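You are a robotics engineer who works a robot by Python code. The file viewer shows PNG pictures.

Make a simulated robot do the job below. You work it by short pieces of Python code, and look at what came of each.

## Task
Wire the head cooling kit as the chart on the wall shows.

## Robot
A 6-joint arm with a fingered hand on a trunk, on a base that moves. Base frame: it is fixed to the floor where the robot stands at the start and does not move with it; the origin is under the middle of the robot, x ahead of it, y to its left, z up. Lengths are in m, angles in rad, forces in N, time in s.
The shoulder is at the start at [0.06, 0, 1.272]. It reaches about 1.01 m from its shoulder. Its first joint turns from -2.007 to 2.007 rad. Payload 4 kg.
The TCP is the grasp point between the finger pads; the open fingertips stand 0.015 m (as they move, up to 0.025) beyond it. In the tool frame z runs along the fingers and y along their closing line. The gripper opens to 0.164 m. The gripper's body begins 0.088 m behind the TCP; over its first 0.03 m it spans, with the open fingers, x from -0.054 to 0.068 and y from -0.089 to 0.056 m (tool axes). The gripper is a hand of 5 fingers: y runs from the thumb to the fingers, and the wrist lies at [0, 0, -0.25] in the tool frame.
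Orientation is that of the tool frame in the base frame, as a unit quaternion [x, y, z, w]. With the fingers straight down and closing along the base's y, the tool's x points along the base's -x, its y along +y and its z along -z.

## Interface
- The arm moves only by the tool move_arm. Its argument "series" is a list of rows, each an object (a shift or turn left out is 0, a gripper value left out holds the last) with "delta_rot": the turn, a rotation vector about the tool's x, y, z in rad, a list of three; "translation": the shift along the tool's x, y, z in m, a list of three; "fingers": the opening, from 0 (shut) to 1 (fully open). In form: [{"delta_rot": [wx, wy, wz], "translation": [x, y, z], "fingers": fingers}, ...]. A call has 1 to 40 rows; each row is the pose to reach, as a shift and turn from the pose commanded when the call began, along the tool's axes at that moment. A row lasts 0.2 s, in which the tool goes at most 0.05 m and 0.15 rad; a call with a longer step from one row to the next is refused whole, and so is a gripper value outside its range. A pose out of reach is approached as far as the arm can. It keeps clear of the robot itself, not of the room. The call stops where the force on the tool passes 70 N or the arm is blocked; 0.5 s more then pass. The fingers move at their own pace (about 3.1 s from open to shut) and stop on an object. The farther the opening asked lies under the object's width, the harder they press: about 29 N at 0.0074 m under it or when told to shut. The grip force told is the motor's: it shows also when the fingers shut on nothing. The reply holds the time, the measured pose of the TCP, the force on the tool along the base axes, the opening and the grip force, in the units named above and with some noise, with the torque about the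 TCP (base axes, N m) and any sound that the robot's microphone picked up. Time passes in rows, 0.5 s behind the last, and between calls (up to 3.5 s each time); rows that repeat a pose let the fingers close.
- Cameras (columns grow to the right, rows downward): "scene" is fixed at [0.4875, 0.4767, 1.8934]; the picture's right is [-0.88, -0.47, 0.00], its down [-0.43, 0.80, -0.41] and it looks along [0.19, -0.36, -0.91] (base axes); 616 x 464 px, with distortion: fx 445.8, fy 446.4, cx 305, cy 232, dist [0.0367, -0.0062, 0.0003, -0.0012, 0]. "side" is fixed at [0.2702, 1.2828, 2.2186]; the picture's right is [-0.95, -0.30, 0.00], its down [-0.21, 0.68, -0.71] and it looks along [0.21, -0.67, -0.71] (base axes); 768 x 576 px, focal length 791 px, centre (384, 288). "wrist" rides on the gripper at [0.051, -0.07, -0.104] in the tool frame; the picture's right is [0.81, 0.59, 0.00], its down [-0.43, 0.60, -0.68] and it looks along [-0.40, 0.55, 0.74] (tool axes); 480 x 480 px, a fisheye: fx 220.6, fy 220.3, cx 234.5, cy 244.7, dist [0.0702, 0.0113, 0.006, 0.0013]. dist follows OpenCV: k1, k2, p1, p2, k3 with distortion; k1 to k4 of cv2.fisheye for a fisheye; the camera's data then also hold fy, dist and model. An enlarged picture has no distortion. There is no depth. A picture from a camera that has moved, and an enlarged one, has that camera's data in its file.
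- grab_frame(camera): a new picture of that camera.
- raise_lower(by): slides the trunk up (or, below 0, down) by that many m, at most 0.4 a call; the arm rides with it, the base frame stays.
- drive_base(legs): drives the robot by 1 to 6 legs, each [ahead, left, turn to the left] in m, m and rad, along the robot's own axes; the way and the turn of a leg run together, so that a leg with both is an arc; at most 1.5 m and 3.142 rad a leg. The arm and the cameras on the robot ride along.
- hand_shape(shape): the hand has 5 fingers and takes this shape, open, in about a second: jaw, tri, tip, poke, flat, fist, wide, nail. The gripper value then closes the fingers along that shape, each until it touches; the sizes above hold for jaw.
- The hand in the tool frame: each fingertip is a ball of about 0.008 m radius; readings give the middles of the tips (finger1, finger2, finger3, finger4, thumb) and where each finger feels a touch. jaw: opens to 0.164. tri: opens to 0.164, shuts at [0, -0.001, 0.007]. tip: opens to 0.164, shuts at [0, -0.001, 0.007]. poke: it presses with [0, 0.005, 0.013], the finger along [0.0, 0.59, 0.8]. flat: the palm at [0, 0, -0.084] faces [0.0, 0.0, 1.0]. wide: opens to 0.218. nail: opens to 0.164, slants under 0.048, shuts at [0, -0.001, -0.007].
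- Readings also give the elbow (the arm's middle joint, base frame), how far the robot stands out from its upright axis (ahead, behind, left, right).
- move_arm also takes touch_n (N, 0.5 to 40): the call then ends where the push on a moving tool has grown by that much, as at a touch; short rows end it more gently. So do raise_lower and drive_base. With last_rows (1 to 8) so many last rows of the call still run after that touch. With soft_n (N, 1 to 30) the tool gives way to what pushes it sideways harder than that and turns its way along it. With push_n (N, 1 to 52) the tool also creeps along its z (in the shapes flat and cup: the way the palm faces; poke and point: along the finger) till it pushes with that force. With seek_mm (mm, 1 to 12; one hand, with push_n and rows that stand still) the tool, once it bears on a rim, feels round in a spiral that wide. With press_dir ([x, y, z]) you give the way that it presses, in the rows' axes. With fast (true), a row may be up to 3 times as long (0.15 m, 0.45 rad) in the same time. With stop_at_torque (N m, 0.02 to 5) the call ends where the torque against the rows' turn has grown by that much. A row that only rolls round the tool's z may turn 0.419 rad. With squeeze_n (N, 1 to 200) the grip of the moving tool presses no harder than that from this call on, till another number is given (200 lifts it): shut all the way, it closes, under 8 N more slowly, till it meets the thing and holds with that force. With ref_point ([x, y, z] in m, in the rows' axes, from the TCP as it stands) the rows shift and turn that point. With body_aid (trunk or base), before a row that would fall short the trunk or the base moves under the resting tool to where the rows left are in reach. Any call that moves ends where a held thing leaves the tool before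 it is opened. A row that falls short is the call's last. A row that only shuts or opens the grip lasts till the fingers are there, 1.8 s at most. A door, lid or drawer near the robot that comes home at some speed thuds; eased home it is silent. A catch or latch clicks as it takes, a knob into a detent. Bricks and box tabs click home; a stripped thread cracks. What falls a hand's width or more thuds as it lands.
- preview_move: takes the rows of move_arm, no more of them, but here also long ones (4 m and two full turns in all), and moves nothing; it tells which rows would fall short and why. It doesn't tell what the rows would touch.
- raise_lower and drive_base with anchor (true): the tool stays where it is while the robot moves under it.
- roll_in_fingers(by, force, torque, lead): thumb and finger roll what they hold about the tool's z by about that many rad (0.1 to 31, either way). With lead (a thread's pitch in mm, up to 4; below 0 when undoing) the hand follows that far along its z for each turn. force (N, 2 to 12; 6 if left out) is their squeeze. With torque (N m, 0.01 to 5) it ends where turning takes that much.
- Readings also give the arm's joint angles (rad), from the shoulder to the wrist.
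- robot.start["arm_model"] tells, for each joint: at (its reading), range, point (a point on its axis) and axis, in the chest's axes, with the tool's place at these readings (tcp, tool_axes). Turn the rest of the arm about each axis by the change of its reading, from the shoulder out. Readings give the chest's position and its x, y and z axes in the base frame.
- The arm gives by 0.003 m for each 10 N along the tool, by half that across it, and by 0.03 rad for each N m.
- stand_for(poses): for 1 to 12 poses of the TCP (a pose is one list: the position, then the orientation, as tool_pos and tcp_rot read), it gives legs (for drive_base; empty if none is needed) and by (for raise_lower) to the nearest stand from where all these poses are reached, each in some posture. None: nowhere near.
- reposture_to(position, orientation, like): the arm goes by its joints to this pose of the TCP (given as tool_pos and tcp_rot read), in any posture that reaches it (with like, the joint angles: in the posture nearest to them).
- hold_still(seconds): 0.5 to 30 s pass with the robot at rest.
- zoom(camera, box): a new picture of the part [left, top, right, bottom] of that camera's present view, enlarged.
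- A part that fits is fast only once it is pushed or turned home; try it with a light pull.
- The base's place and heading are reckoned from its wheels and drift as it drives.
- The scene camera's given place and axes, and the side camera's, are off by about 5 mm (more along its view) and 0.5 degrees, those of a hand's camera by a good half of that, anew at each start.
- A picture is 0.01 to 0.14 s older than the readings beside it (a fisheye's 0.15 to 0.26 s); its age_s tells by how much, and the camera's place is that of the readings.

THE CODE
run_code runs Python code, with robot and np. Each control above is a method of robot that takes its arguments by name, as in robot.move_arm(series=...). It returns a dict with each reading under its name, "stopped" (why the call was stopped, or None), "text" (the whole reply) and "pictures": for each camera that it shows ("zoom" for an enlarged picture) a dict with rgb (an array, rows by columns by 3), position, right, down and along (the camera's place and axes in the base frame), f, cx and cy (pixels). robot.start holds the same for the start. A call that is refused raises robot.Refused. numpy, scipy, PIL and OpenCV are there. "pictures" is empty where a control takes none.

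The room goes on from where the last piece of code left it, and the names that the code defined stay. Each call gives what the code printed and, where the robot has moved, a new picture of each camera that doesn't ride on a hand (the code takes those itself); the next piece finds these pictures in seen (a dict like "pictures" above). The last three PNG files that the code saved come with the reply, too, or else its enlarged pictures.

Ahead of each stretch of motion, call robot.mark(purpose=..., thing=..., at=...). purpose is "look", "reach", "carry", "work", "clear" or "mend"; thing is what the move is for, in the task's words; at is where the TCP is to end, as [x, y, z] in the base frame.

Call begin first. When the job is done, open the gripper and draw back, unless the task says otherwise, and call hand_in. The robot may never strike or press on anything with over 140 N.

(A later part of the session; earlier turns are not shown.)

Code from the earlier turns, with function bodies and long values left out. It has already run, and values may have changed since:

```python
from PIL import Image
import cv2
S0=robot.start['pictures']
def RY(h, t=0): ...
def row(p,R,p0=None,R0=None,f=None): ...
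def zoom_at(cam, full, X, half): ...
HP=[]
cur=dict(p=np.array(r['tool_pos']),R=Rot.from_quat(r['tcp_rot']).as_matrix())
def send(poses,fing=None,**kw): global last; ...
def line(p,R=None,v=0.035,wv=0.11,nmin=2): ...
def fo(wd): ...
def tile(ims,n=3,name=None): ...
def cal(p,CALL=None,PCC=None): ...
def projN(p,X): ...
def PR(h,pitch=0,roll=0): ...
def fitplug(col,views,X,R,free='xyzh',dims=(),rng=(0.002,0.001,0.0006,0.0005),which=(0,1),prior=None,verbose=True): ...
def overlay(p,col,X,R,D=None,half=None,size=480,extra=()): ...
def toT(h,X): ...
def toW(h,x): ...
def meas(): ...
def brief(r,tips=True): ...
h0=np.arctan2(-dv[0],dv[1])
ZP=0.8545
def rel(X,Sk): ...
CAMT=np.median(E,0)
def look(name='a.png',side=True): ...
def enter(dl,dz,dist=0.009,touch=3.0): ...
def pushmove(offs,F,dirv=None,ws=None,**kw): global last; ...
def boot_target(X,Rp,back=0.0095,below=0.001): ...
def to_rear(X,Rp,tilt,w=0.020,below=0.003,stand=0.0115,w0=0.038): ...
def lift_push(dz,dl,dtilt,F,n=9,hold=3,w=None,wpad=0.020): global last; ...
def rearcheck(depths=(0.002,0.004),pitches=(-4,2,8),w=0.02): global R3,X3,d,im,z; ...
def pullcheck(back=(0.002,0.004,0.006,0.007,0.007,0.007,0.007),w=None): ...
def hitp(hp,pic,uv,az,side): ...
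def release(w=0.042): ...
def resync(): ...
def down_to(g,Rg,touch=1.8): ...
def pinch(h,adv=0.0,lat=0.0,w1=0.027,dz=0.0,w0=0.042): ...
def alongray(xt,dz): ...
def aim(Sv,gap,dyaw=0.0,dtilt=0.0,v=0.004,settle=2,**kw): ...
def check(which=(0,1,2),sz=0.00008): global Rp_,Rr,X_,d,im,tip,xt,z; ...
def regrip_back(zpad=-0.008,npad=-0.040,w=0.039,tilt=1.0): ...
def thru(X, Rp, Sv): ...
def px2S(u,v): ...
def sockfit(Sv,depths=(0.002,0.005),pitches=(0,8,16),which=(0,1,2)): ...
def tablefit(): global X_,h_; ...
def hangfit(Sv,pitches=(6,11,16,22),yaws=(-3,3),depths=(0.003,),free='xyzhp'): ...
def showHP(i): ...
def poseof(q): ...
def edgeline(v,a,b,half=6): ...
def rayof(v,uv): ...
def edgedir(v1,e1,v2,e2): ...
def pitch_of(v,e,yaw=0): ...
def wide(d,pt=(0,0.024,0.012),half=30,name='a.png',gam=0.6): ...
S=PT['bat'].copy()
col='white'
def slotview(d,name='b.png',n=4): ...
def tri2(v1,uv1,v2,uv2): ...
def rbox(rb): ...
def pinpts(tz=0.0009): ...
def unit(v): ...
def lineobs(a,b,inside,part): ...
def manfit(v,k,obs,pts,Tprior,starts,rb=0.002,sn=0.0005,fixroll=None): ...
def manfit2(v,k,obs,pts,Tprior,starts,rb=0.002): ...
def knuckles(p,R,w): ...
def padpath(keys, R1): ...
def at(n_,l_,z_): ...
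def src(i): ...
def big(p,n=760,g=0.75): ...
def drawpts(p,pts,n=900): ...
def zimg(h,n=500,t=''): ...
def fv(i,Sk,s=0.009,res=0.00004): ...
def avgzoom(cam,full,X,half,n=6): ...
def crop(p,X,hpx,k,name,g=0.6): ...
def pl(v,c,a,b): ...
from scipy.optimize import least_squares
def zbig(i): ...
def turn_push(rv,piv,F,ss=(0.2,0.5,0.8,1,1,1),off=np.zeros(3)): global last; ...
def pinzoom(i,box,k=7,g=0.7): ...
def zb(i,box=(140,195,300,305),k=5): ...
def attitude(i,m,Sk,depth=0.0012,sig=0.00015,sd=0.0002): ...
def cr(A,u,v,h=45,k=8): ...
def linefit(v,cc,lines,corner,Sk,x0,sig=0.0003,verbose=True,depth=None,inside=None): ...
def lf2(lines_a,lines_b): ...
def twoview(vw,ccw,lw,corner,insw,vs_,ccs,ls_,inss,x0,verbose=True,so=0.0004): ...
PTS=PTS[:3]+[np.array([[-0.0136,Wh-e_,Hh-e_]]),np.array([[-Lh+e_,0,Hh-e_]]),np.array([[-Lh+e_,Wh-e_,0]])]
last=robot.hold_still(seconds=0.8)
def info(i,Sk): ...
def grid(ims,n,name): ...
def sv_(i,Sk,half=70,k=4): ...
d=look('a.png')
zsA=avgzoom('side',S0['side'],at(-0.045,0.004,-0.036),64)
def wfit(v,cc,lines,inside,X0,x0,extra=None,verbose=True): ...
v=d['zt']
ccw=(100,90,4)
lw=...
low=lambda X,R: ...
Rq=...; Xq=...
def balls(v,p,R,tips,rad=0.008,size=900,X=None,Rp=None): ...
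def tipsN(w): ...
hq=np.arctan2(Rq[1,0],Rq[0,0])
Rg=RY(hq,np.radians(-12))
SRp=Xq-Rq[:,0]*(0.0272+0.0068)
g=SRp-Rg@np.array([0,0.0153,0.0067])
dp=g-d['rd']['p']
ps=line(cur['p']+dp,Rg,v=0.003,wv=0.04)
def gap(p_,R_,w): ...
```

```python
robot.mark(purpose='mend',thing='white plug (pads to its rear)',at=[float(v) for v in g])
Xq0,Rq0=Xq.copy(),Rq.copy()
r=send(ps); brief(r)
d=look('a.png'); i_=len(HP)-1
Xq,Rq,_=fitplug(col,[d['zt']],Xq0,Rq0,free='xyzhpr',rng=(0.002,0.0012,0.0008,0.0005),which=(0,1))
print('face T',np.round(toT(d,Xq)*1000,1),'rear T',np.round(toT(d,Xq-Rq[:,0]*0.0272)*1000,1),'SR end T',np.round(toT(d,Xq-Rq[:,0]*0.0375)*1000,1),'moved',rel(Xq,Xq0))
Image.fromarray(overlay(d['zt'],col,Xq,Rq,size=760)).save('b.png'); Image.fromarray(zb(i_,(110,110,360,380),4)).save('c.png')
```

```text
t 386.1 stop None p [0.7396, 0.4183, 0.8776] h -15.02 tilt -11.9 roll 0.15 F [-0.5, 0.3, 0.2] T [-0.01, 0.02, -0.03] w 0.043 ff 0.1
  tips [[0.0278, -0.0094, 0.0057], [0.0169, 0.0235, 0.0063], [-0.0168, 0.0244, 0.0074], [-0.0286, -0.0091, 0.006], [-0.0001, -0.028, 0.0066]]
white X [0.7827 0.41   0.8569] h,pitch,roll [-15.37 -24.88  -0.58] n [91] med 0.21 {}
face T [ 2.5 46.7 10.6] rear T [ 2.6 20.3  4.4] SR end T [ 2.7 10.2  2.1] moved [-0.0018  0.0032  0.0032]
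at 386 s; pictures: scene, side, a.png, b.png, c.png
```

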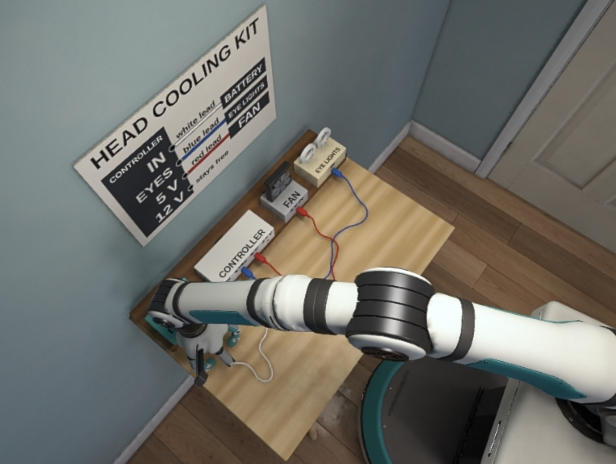

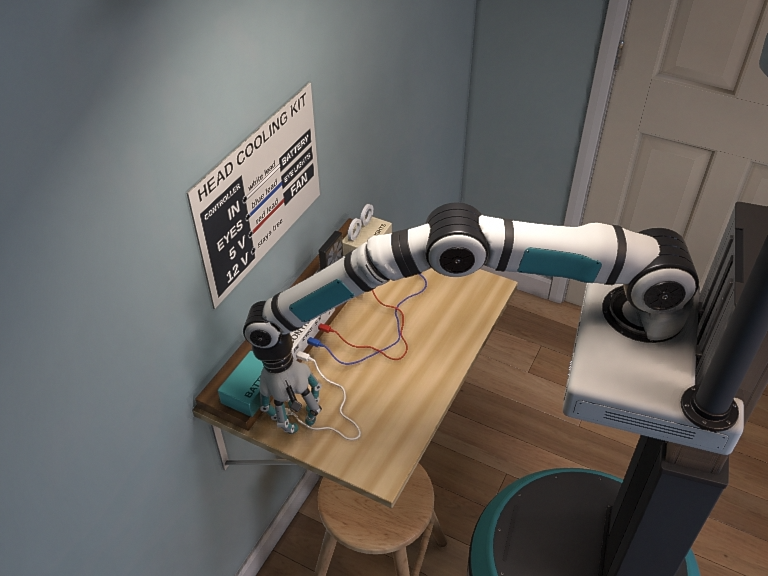

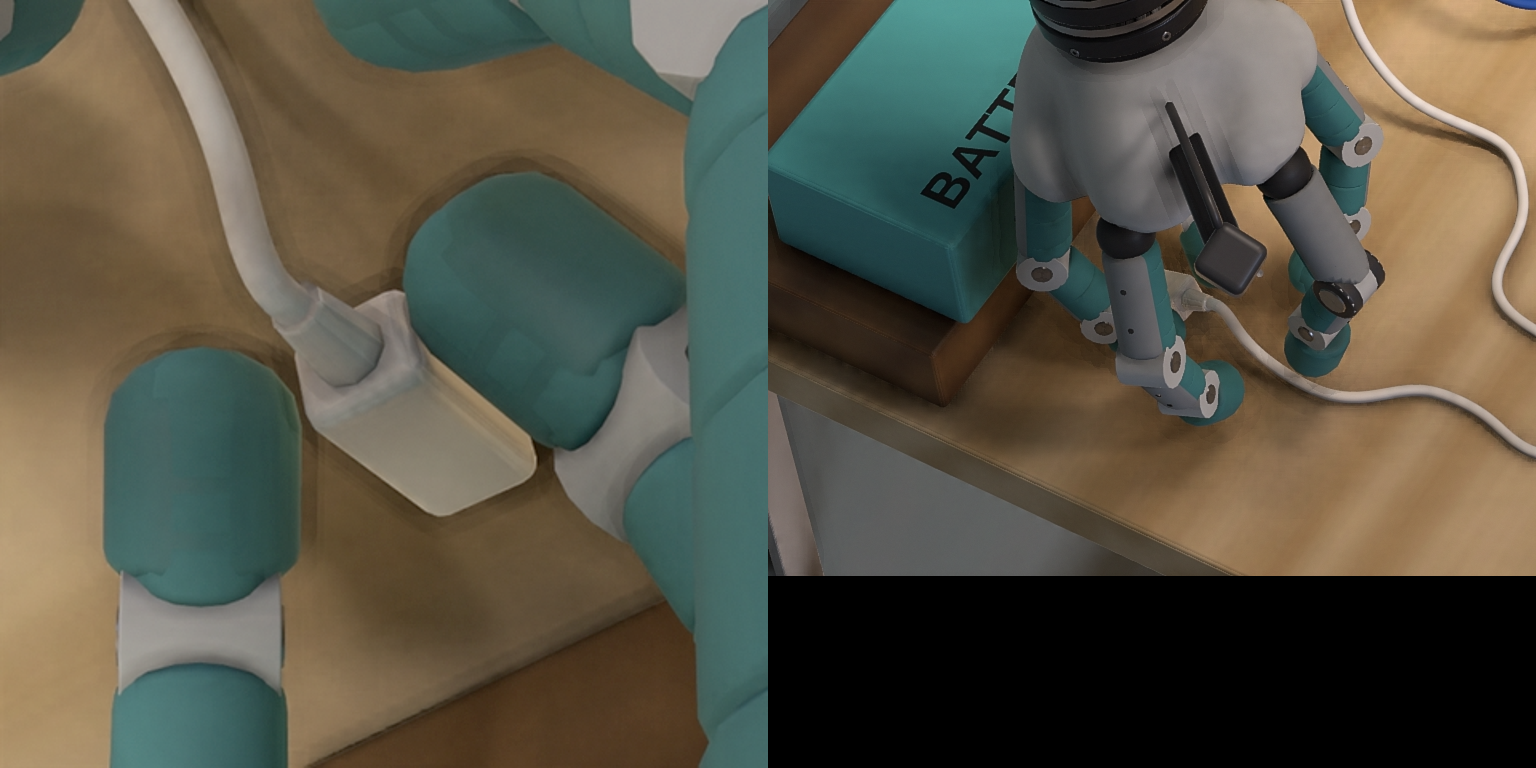

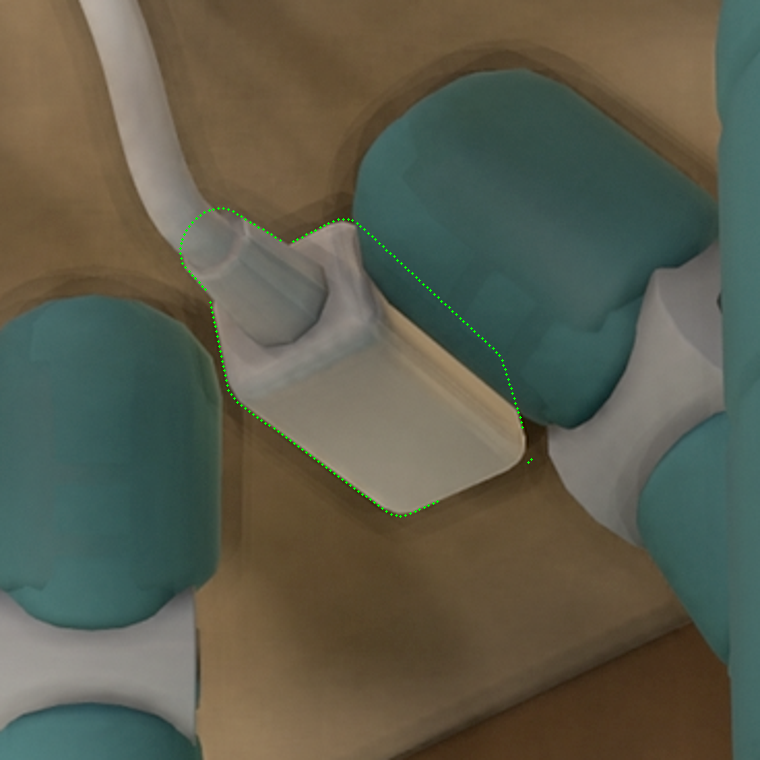

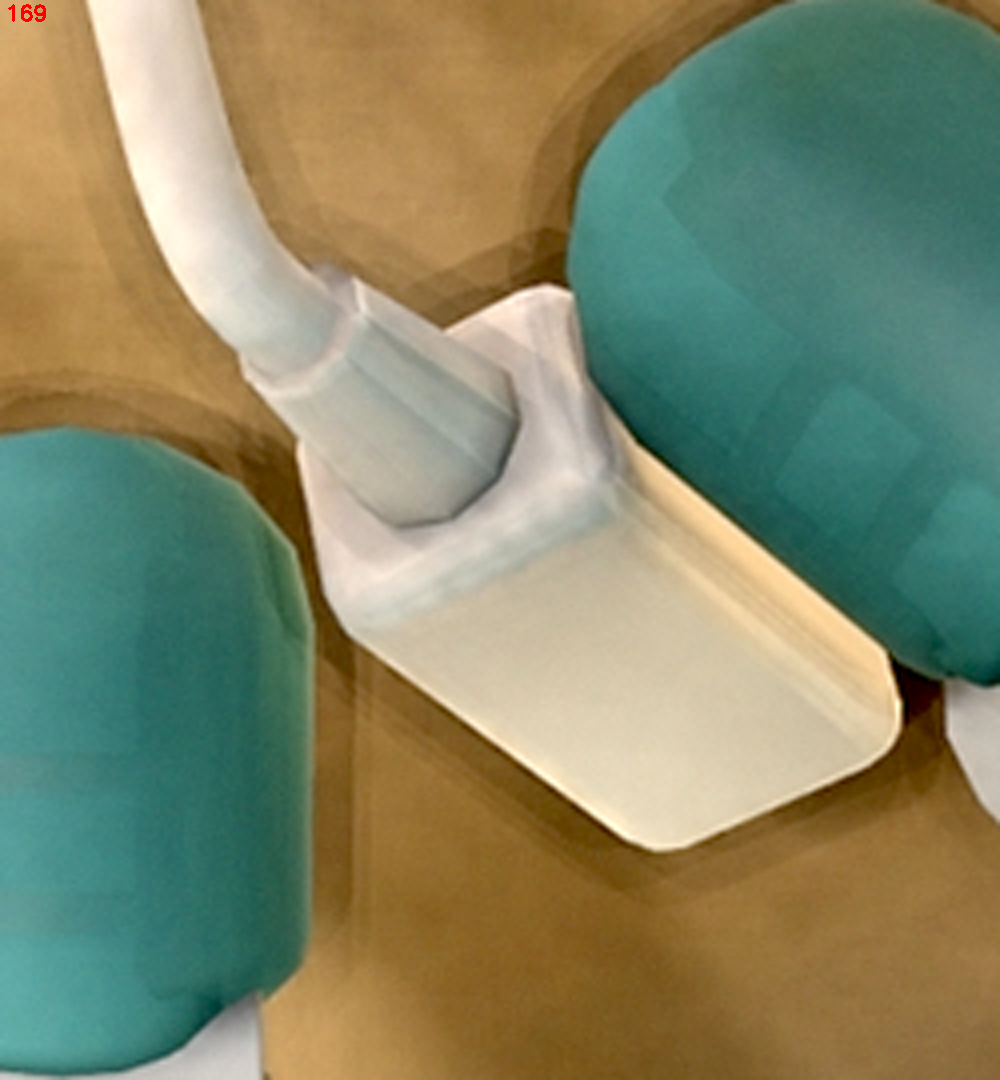

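```python
v=d['zt']; ccw=(110,110,4)
lw=[((375,653),(625,835),0,0,0.008),((690,843),(865,767),0,1,0.012),((893,675),(901,712),0,None,0),((450,328),(530,289),0,1,0.03),((300,460),(325,585),0,2,0.02),
    ((365,612),(595,510),4,1,0.02),((640,510),(865,725),3,0,0.02),((555,305),(600,465),5,2,0.025)]
for ex in (None,lambda X,R:[(low(X,R)-(ZP-0.0057))/0.0008]):
    Xq,Rq=wfit(v,ccw,lw,(600,650),Xq0,[-0.08,-0.42,0],ex)
    print('face T',np.round(toT(d,Xq)*1000,1),'rear T',np.round(toT(d,Xq-Rq[:,0]*0.0272)*1000,1),'SR end',np.round(toT(d,Xq-Rq[:,0]*0.0375)*1000,1),'low',round((low(Xq,Rq)-S[2])*1000,1))
print(rel(d['rd']['p'],S),rel(meas()[0],S),rel(g,S))
```

```text
ypr [ -4.9 -24.8   0.3] +- [0.4 0.5 0.6] face [-31.4   5.3 -40.8] +- [0.5 0.5 0.9] cost 6.4 
 [ 1.1  0.  -0.3 -0.1 -0.5 -1.   0.6  0.7  0.3  0.8  1.5  0.7  1.7  1.3 -1. ]
face T [ 1.6 48.6 12.5] rear T [ 1.6 22.1  6.4] SR end [ 1.6 12.1  4. ] low -45.5
ypr [ -4.7 -24.6   0.4] +- [0.4 0.5 0.6] face [-30.9   5.  -41.6] +- [0.3 0.4 0.6] cost 6.8 
 [ 0.7  0.  -0.4 -0.3 -0.7 -1.4  0.7  0.3  0.4  1.   1.6  0.6  1.8  1.1 -1.1  0.5]
face T [ 1.3 49.3 13.2] rear T [ 1.2 22.8  7.1] SR end [ 1.2 12.8  4.8] low -46.3
[-0.0764  0.0076 -0.0187] [-0.0767  0.0069 -0.0179] [-0.0755  0.0068 -0.0182]
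at 386 s; pictures: none, as the robot has not moved
```

```python
c0=cur['p'].copy(); R0=cur['R'].copy(); o=R0@np.array([0.0013,0.0009,-0.0008])
robot.mark(purpose='mend',thing='white plug (grip it behind its rear face)',at=[float(v) for v in meas()[0]+o])
r=send([(c0+o*0.7,R0),(c0+o,R0),(c0+o,R0),(c0+o,R0),(c0+o,R0)],fing=[fo(0.042),fo(0.038),0,0,0],squeeze_n=7); brief(r)
d=look('a.png'); i_=len(HP)-1; Image.fromarray(zb(i_,(110,110,360,380),4)).save('c.png')
```

```text
t 389.2 stop None p [0.7424, 0.421, 0.8764] h -14.93 tilt -11.89 roll 0.16 F [-0.3, 0.3, 2.2] T [0.03, -0.08, 0.01] w 0.0 ff 7.3
  tips [[0.0089, -0.003, 0.0106], [0.008, 0.0084, 0.012], [-0.008, 0.0083, 0.0118], [-0.0081, -0.0028, 0.0106], [-0.0002, -0.0071, 0.0104]]
   mean force: [0.23, 0.19, 0.42]
at 389 s; pictures: scene, side, a.png, c.png
```

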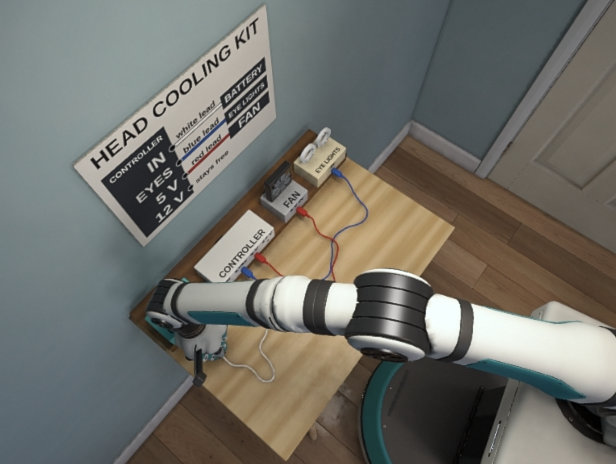

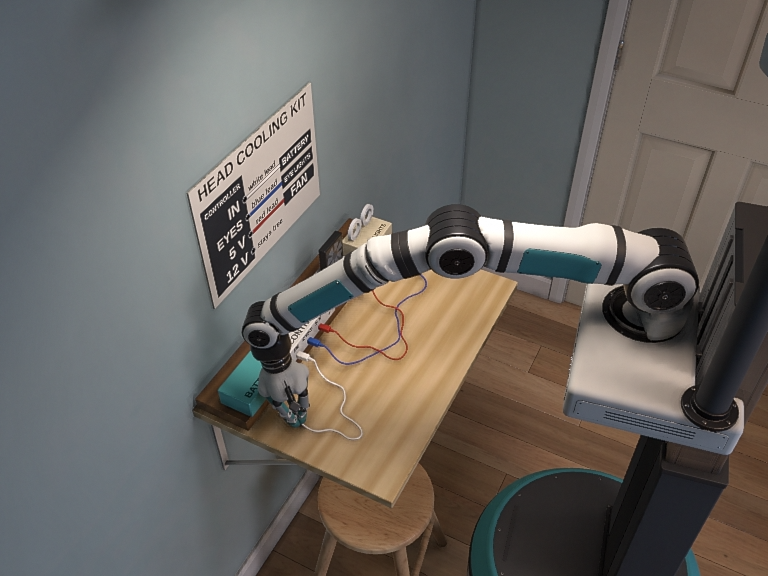

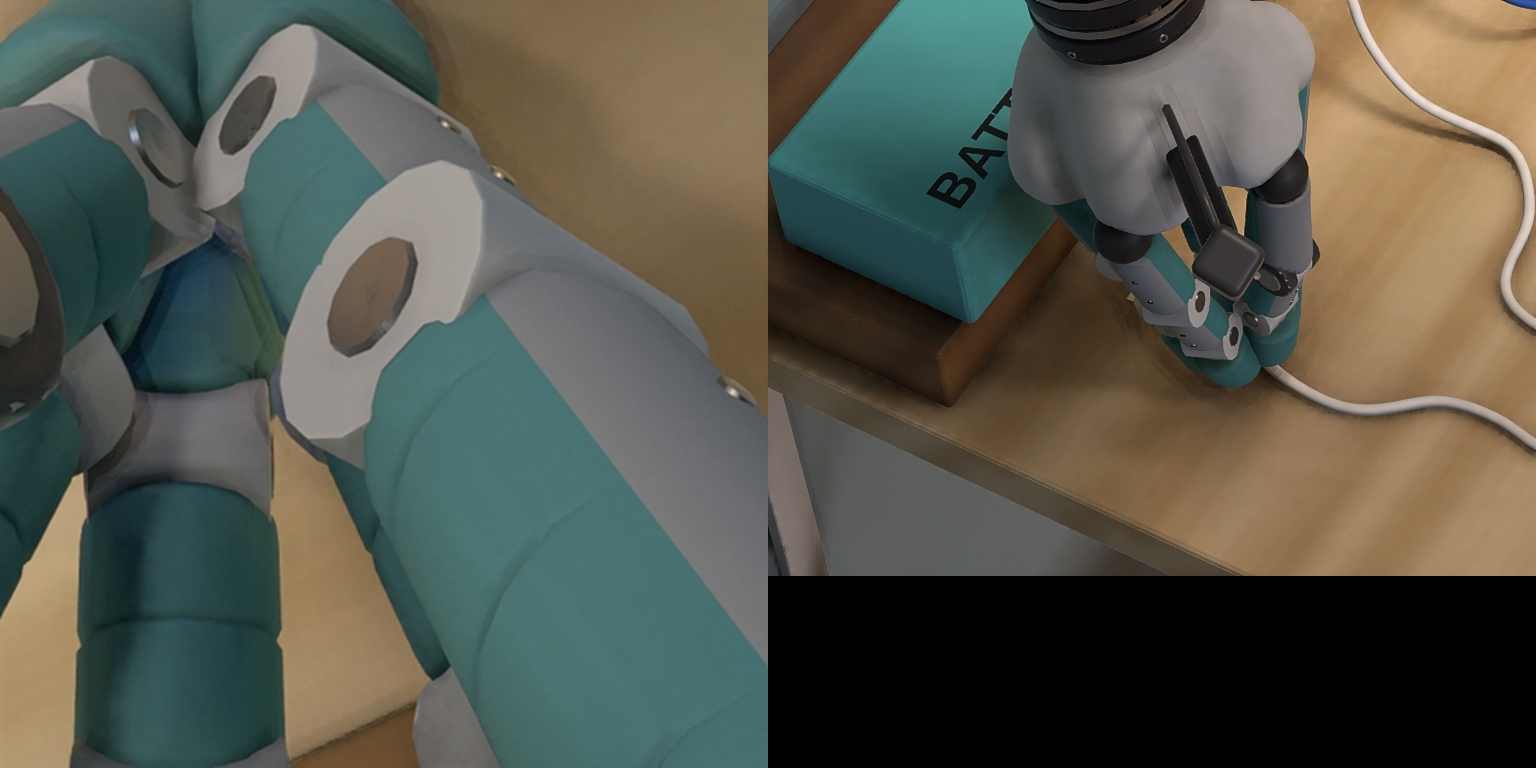

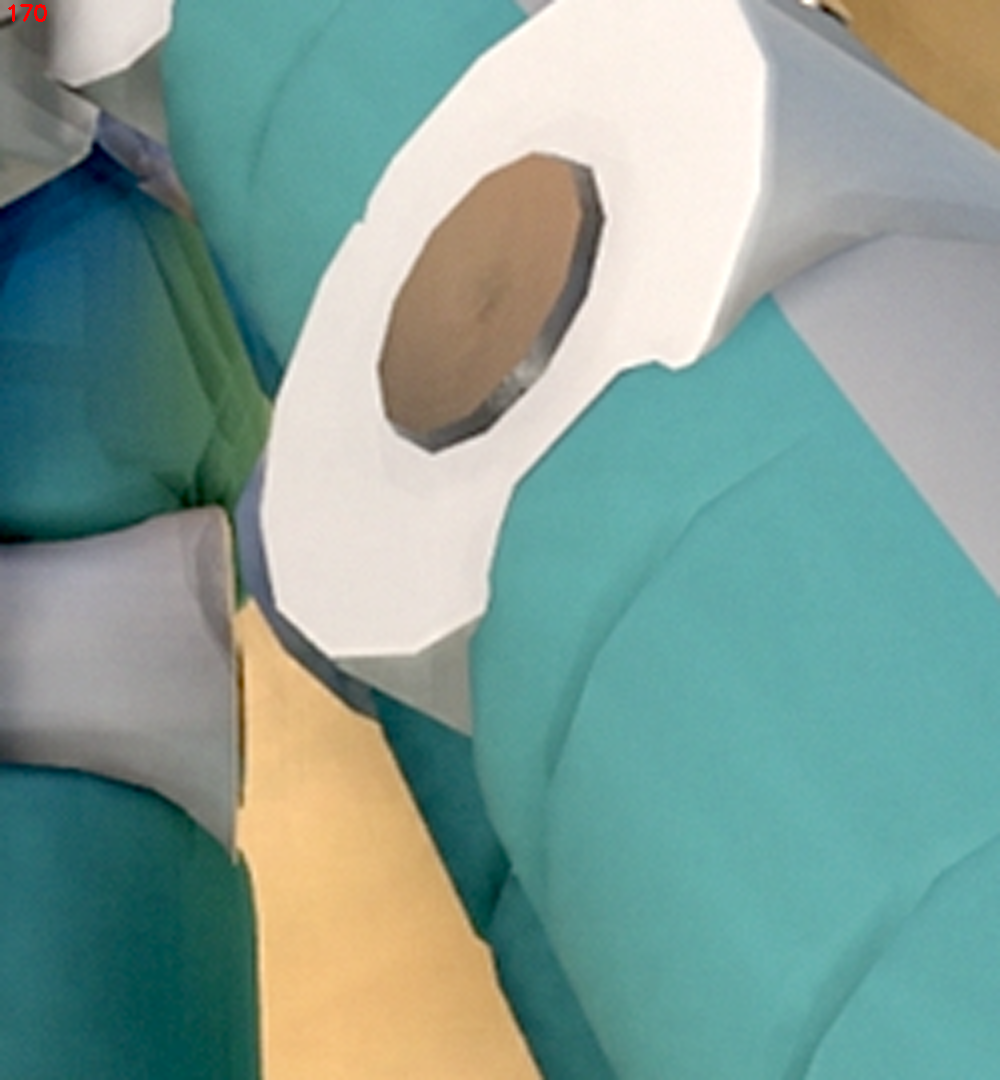

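```python
zsB=avgzoom('side',S0['side'],at(-0.045,0.004,-0.036),64); cs=crop(zsB,at(-0.055,0.004,-0.033),110,5,'b.png',0.7)
zc=zoom_at('scene',S0['scene'],at(-0.05,0.004,-0.036),52); Image.fromarray(big(zc,900)).save('c.png')
Image.fromarray(big(d['w'],960)).save('a.png'); print(last['text'])
```

```text
time_s: 389.2
tool_pos: [0.7424, 0.421, 0.8764]
tcp_rot: [0.789, 0.606, -0.062, -0.083]
force: [-0.3, 0.3, 2.2]
mean force: [0.23, 0.19, 0.42]
torque: [0.03, -0.08, 0.01]
width: 0.0
finger_force: 7.3
shape: jaw
fingertips: [[0.0089, -0.003, 0.0106], [0.008, 0.0084, 0.012], [-0.008, 0.0083, 0.0118], [-0.0081, -0.0028, 0.0106], [-0.0002, -0.0071, 0.0104]]
joint angles: [-0.288, 1.279, 0.0, 0.935, 0.122, 1.103, 0.483]
elbow: [0.4575, 0.308, 1.3354]
joints allow a turn about the tool's z of: [2.443, -3.491]
trunk travel left (down, up): [-0.8, 0.19]
robot x, y, heading: [0.0614, 0.2078, -0.003]
stands out: [0.784, 0.331, 0.308, 0.308]
chest position: [0.0631, 0.2108, 1.2718]
chest axes: [[1.0, -0.0025, -0.0023], [0.0025, 1.0, -0.0017], [0.0023, 0.0017, 1.0]]
at 389 s; pictures: b.png, c.png, a.png
```

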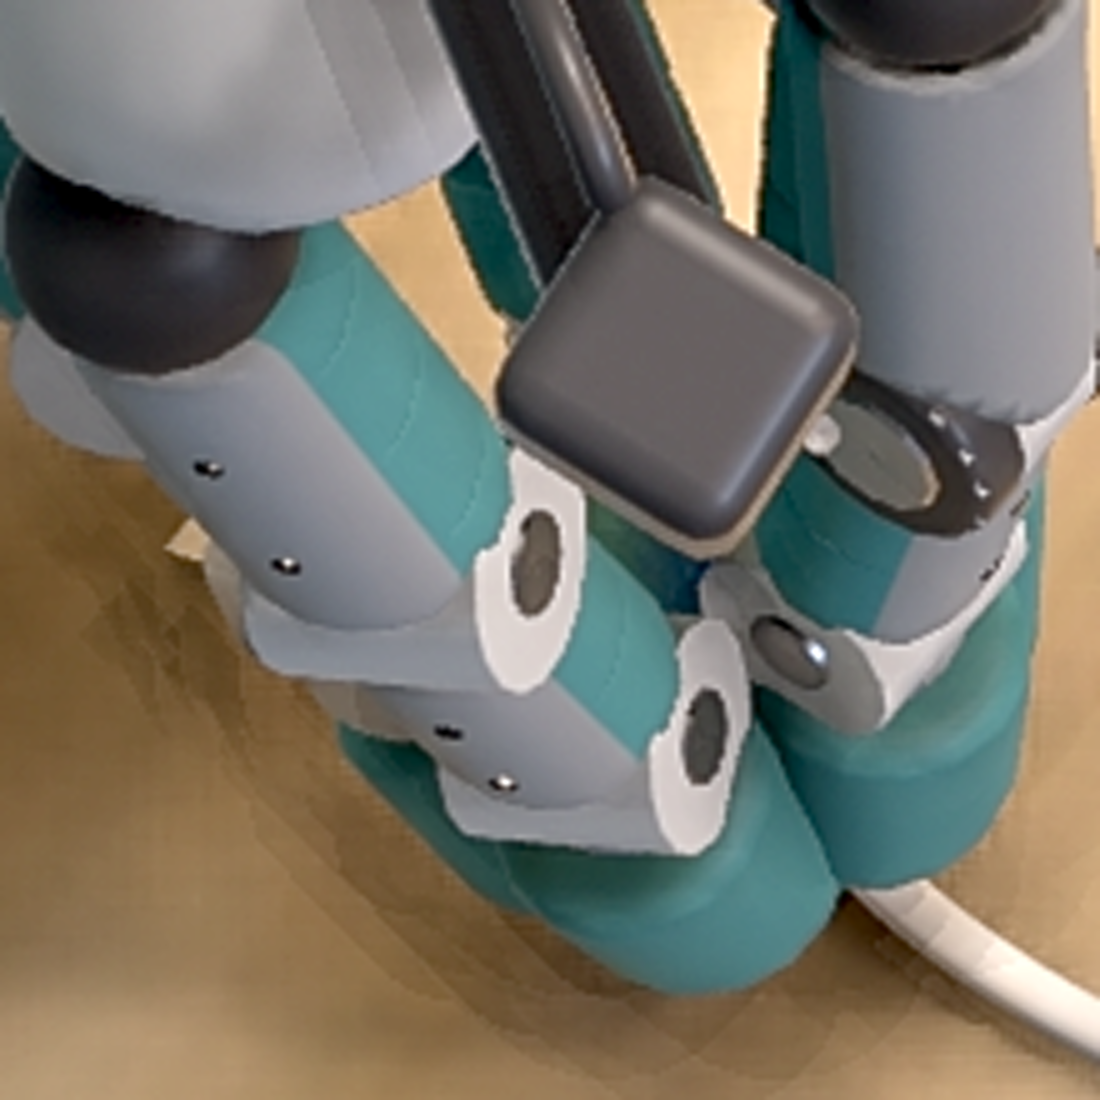

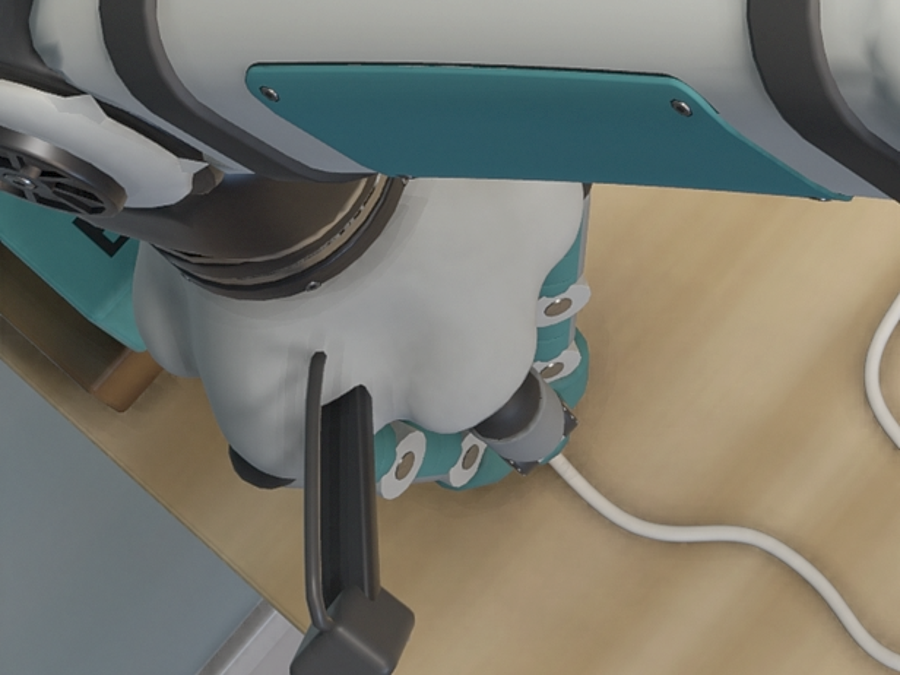

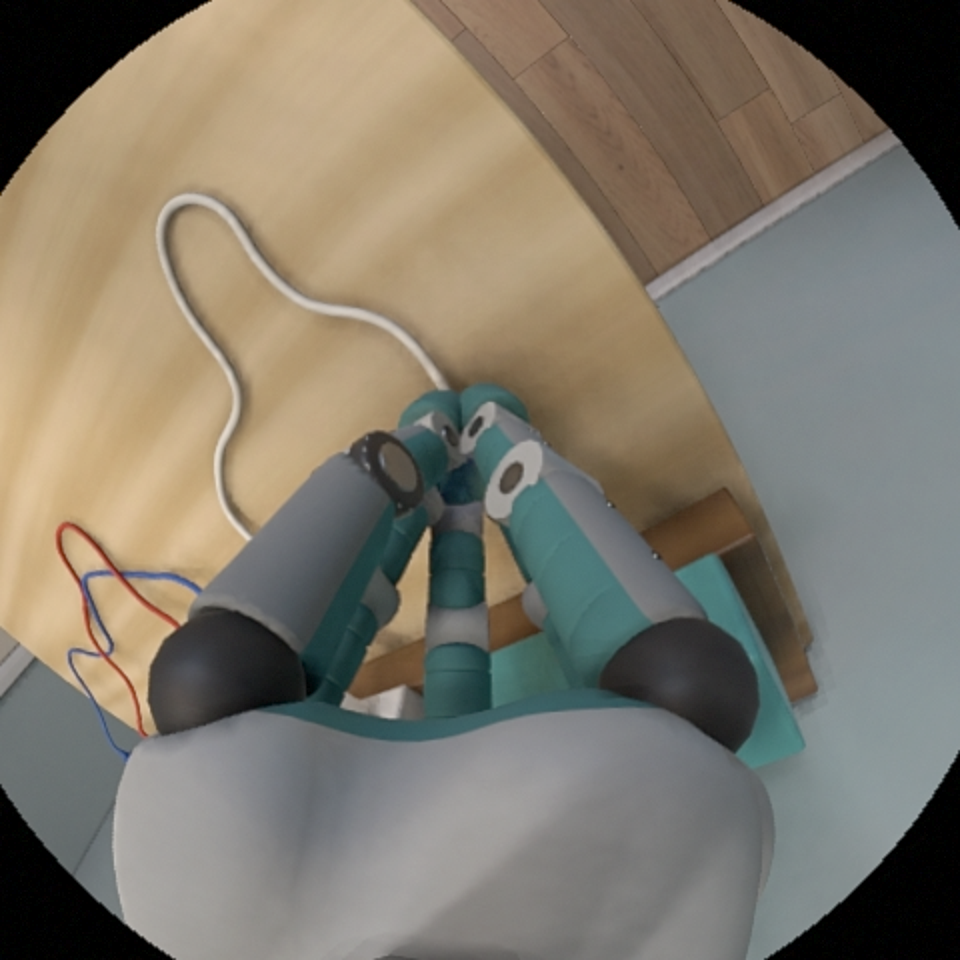

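```python
c0=cur['p'].copy(); R0=cur['R'].copy()
robot.mark(purpose='mend',thing='white plug (let go of the cord)',at=[float(v) for v in meas()[0]])
r=send([(c0,R0),(c0,R0)],fing=[fo(0.044),fo(0.044)]); brief(r)
d=look('a.png'); i_=len(HP)-1; Image.fromarray(zb(i_,(110,90,360,360),4)).save('c.png')
```

```text
t 390.6 stop None p [0.7424, 0.4208, 0.8761] h -14.93 tilt -11.89 roll 0.16 F [0.1, -0.2, -1.3] T [0.03, 0.02, 0.0] w 0.0433 ff 0.0
  tips [[0.0279, -0.0094, 0.0067], [0.0185, 0.0244, 0.0063], [-0.0174, 0.024, 0.0075], [-0.0297, -0.0105, 0.0076], [0.0001, -0.0298, 0.0067]]
   mean force: [0.11, 0.08, -0.03]
at 391 s; pictures: scene, side, a.png, c.png
```

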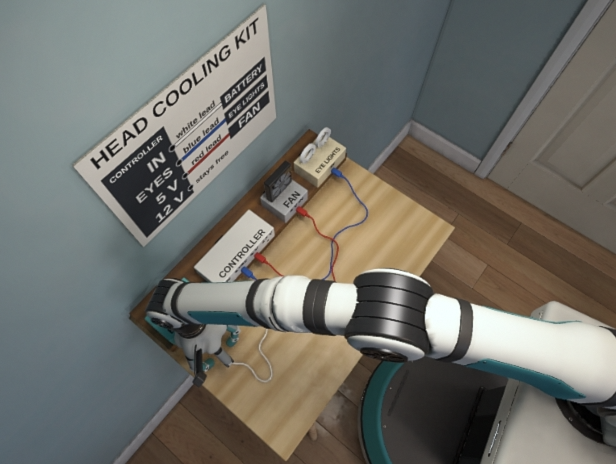

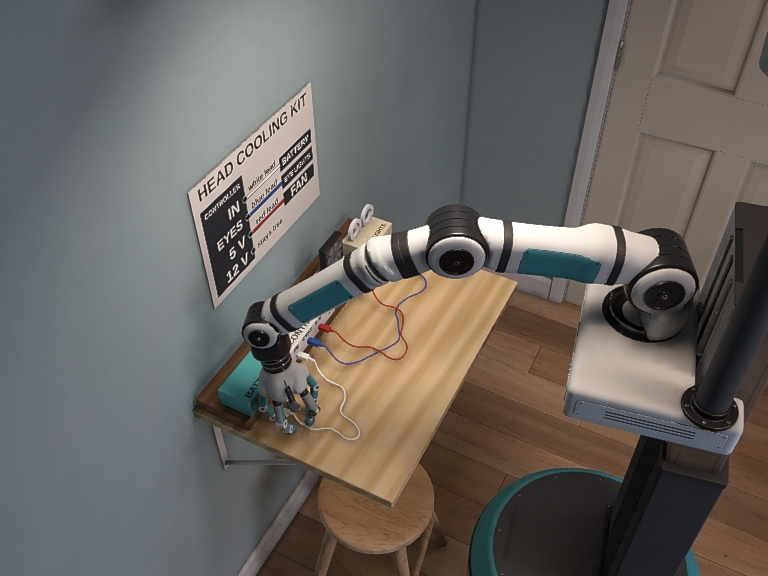

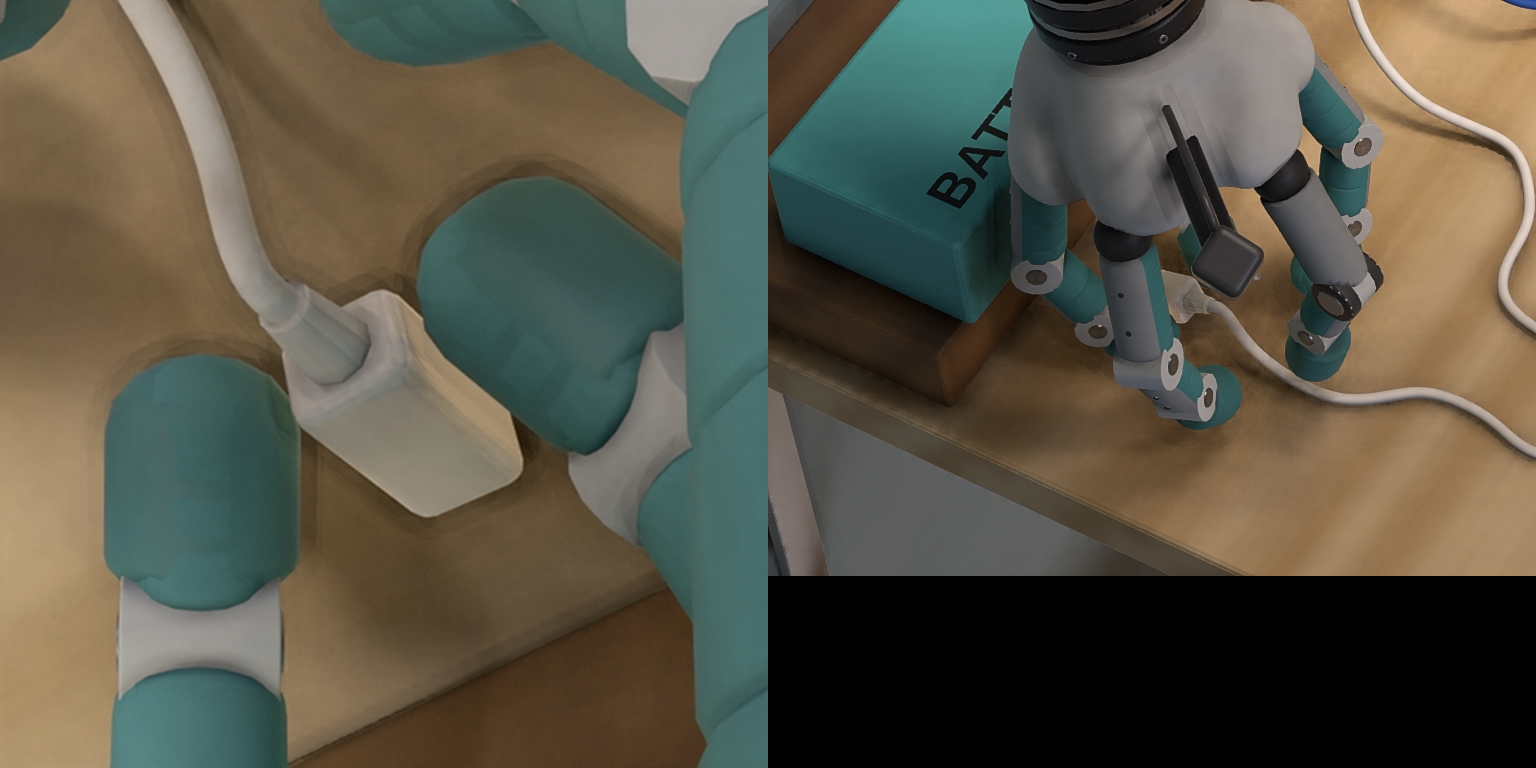

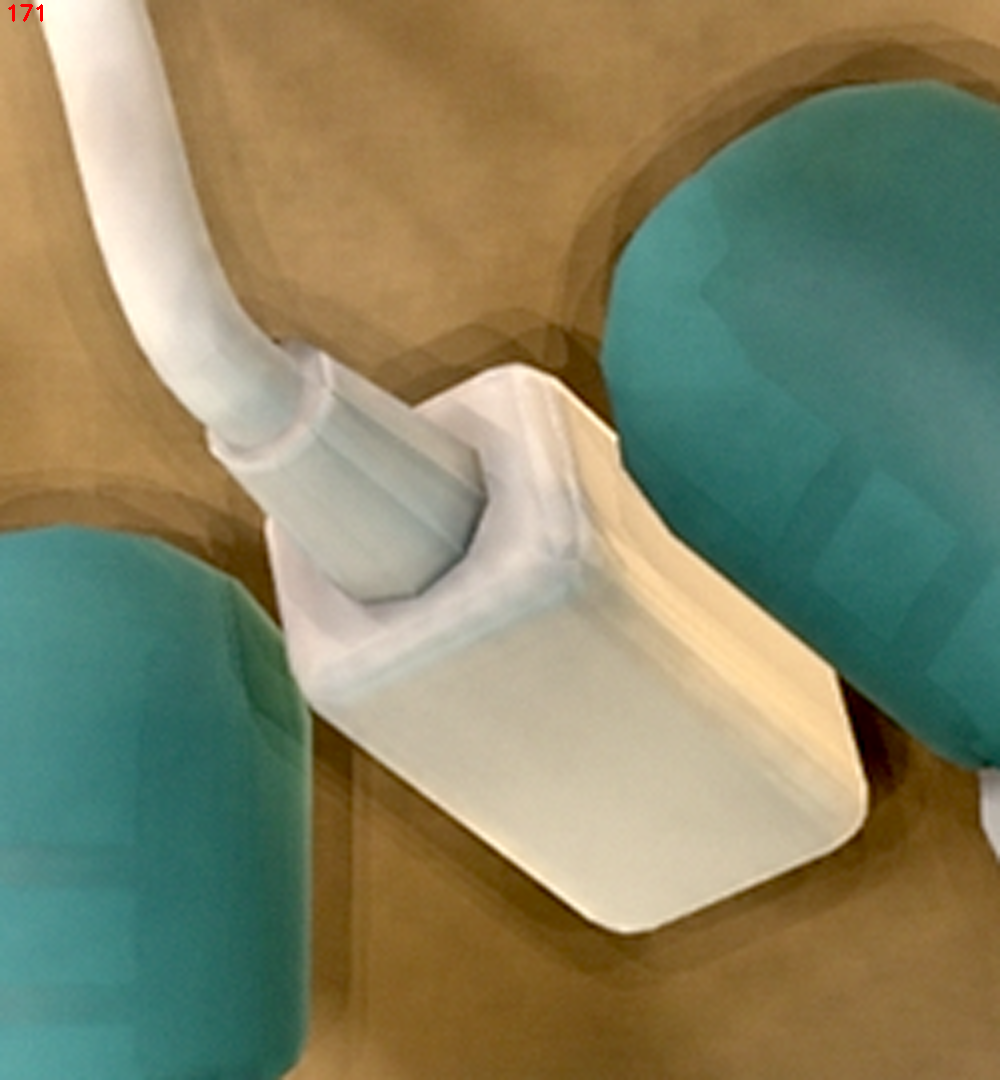

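```python
v=d['zt']; ccw=(110,90,4)
lw=[((335,728),(585,915),0,0,0.008),((660,925),(830,852),0,1,0.012),((838,690),(864,785),0,2,0.025),((560,385),(612,432),0,0,0.03),((418,407),(495,369),0,1,0.03),((268,540),(290,665),0,2,0.02),
    ((325,690),(560,590),4,1,0.02),((605,592),(830,805),3,0,0.02),((522,385),(565,545),5,2,0.025)]
Xq1=Xq.copy()
for ex in (None,lambda X,R:[(low(X,R)-(ZP-0.0057))/0.0008]):
    Xq,Rq=wfit(v,ccw,lw,(560,730),Xq0,[-0.08,-0.42,0],ex)
    print('face T',np.round(toT(d,Xq)*1000,1),'rear T',np.round(toT(d,Xq-Rq[:,0]*0.0272)*1000,1),'low',round((low(Xq,Rq)-S[2])*1000,1))
cur['p']=d['rd']['p'].copy(); cur['R']=meas()[1]
hq=np.arctan2(Rq[1,0],Rq[0,0]); Rg=RY(hq,np.radians(5))
Pc=Xq-Rq[:,0]*0.0265-Rq[:,2]*0.0008
g=Pc-Rg@np.array([0,0.0203,0.007]); print(rel(g,S),'pad target',rel(Pc,S))
ps=line(g,Rg,v=0.004,wv=0.06); ps.append(ps[-1]); print(len(ps),[float(knuckles(p_,R_,0.042)) for p_,R_ in ps]); print([[float(x) for x in gap(p_,R_,0.042)] for p_,R_ in ps])
print('tips z',[np.round(rel(g+Rg@np.array(t),S)[2]*1000,1) for t in tipsN(0.042)])
```

```text
ypr [ -5.4 -24.4   0.6] +- [0.4 0.5 0.5] face [-30.5   6.2 -38.9] +- [0.5 0.5 0.8] cost 7.0 
 [ 0.9 -0.   0.1  0.4 -0.2 -0.1 -0.8 -0.4 -0.8  0.1  0.7  0.2  1.1  1.7  0.6  1.2  1.8 -1.3]
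face T [ 0.6 47.3 11.8] rear T [ 0.9 20.8  5.8] low -43.6
ypr [ -5.  -24.    0.9] +- [0.4 0.5 0.5] face [-29.4   5.4 -40.8] +- [0.4 0.3 0.6] cost 9.8 
 [ 0.  -0.1 -0.8  0.4 -0.5 -0.3 -1.4 -0.3 -1.5  0.2 -0.1  0.5  1.5  1.7  0.4  1.3  1.4 -1.5  1.5]
face T [-0.  48.8 13.3] rear T [ 0.1 22.2  7.6] low -45.5
[-0.0746  0.0094 -0.0255] pad target [-0.0539  0.0076 -0.0307]
6 [8.2, 10.2, 12.9, 15.4, 17.0, 17.0]
[[2.3, 2.3], [2.3, 2.3], [2.3, 2.3], [2.3, 2.3], [2.3, 2.3], [2.3, 2.3]]
tips z [np.float64(-33.3), np.float64(-30.4), np.float64(-30.4), np.float64(-33.3), np.float64(-35.0)]
at 391 s; pictures: none, as the robot has not moved
```

```python
Pc=Xq-Rq[:,0]*0.0260-Rq[:,2]*0.0006
g=Pc-Rg@np.array([0,0.0203,0.007])
ps=line(g,Rg,v=0.004,wv=0.06); ps.append(ps[-1])
robot.mark(purpose='mend',thing='white plug (pads to the sides of its rear end)',at=[float(v) for v in g])
Xq2,Rq2=Xq.copy(),Rq.copy()
r=send(ps,fing=fo(0.044)); brief(r)
d=look('a.png'); i_=len(HP)-1; Image.fromarray(zb(i_,(110,90,360,360),4)).save('c.png')
print('expected rear T',np.round(Rg.T@(Xq-Rq[:,0]*0.0272-g)*1000,1),rel(d['rd']['p'],g),rel(meas()[0],g))
```

```text
t 392.2 stop None p [0.7417, 0.4211, 0.8724] h -15.2 tilt 4.74 roll -0.02 F [0.4, -1.6, 1.2] T [0.01, 0.05, 0.03] w 0.0438 ff 0.0
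  tips [[0.0279, -0.0094, 0.0067], [0.0174, 0.0239, 0.0055], [-0.0174, 0.024, 0.0075], [-0.0297, -0.0105, 0.0076], [-0.0004, -0.0306, 0.0066]]
expected rear T [-0.  19.5  5.9] [-0.0016  0.0004  0.0008] [-0.001   0.0006  0.0024]
at 392 s; pictures: scene, side, a.png, c.png
```

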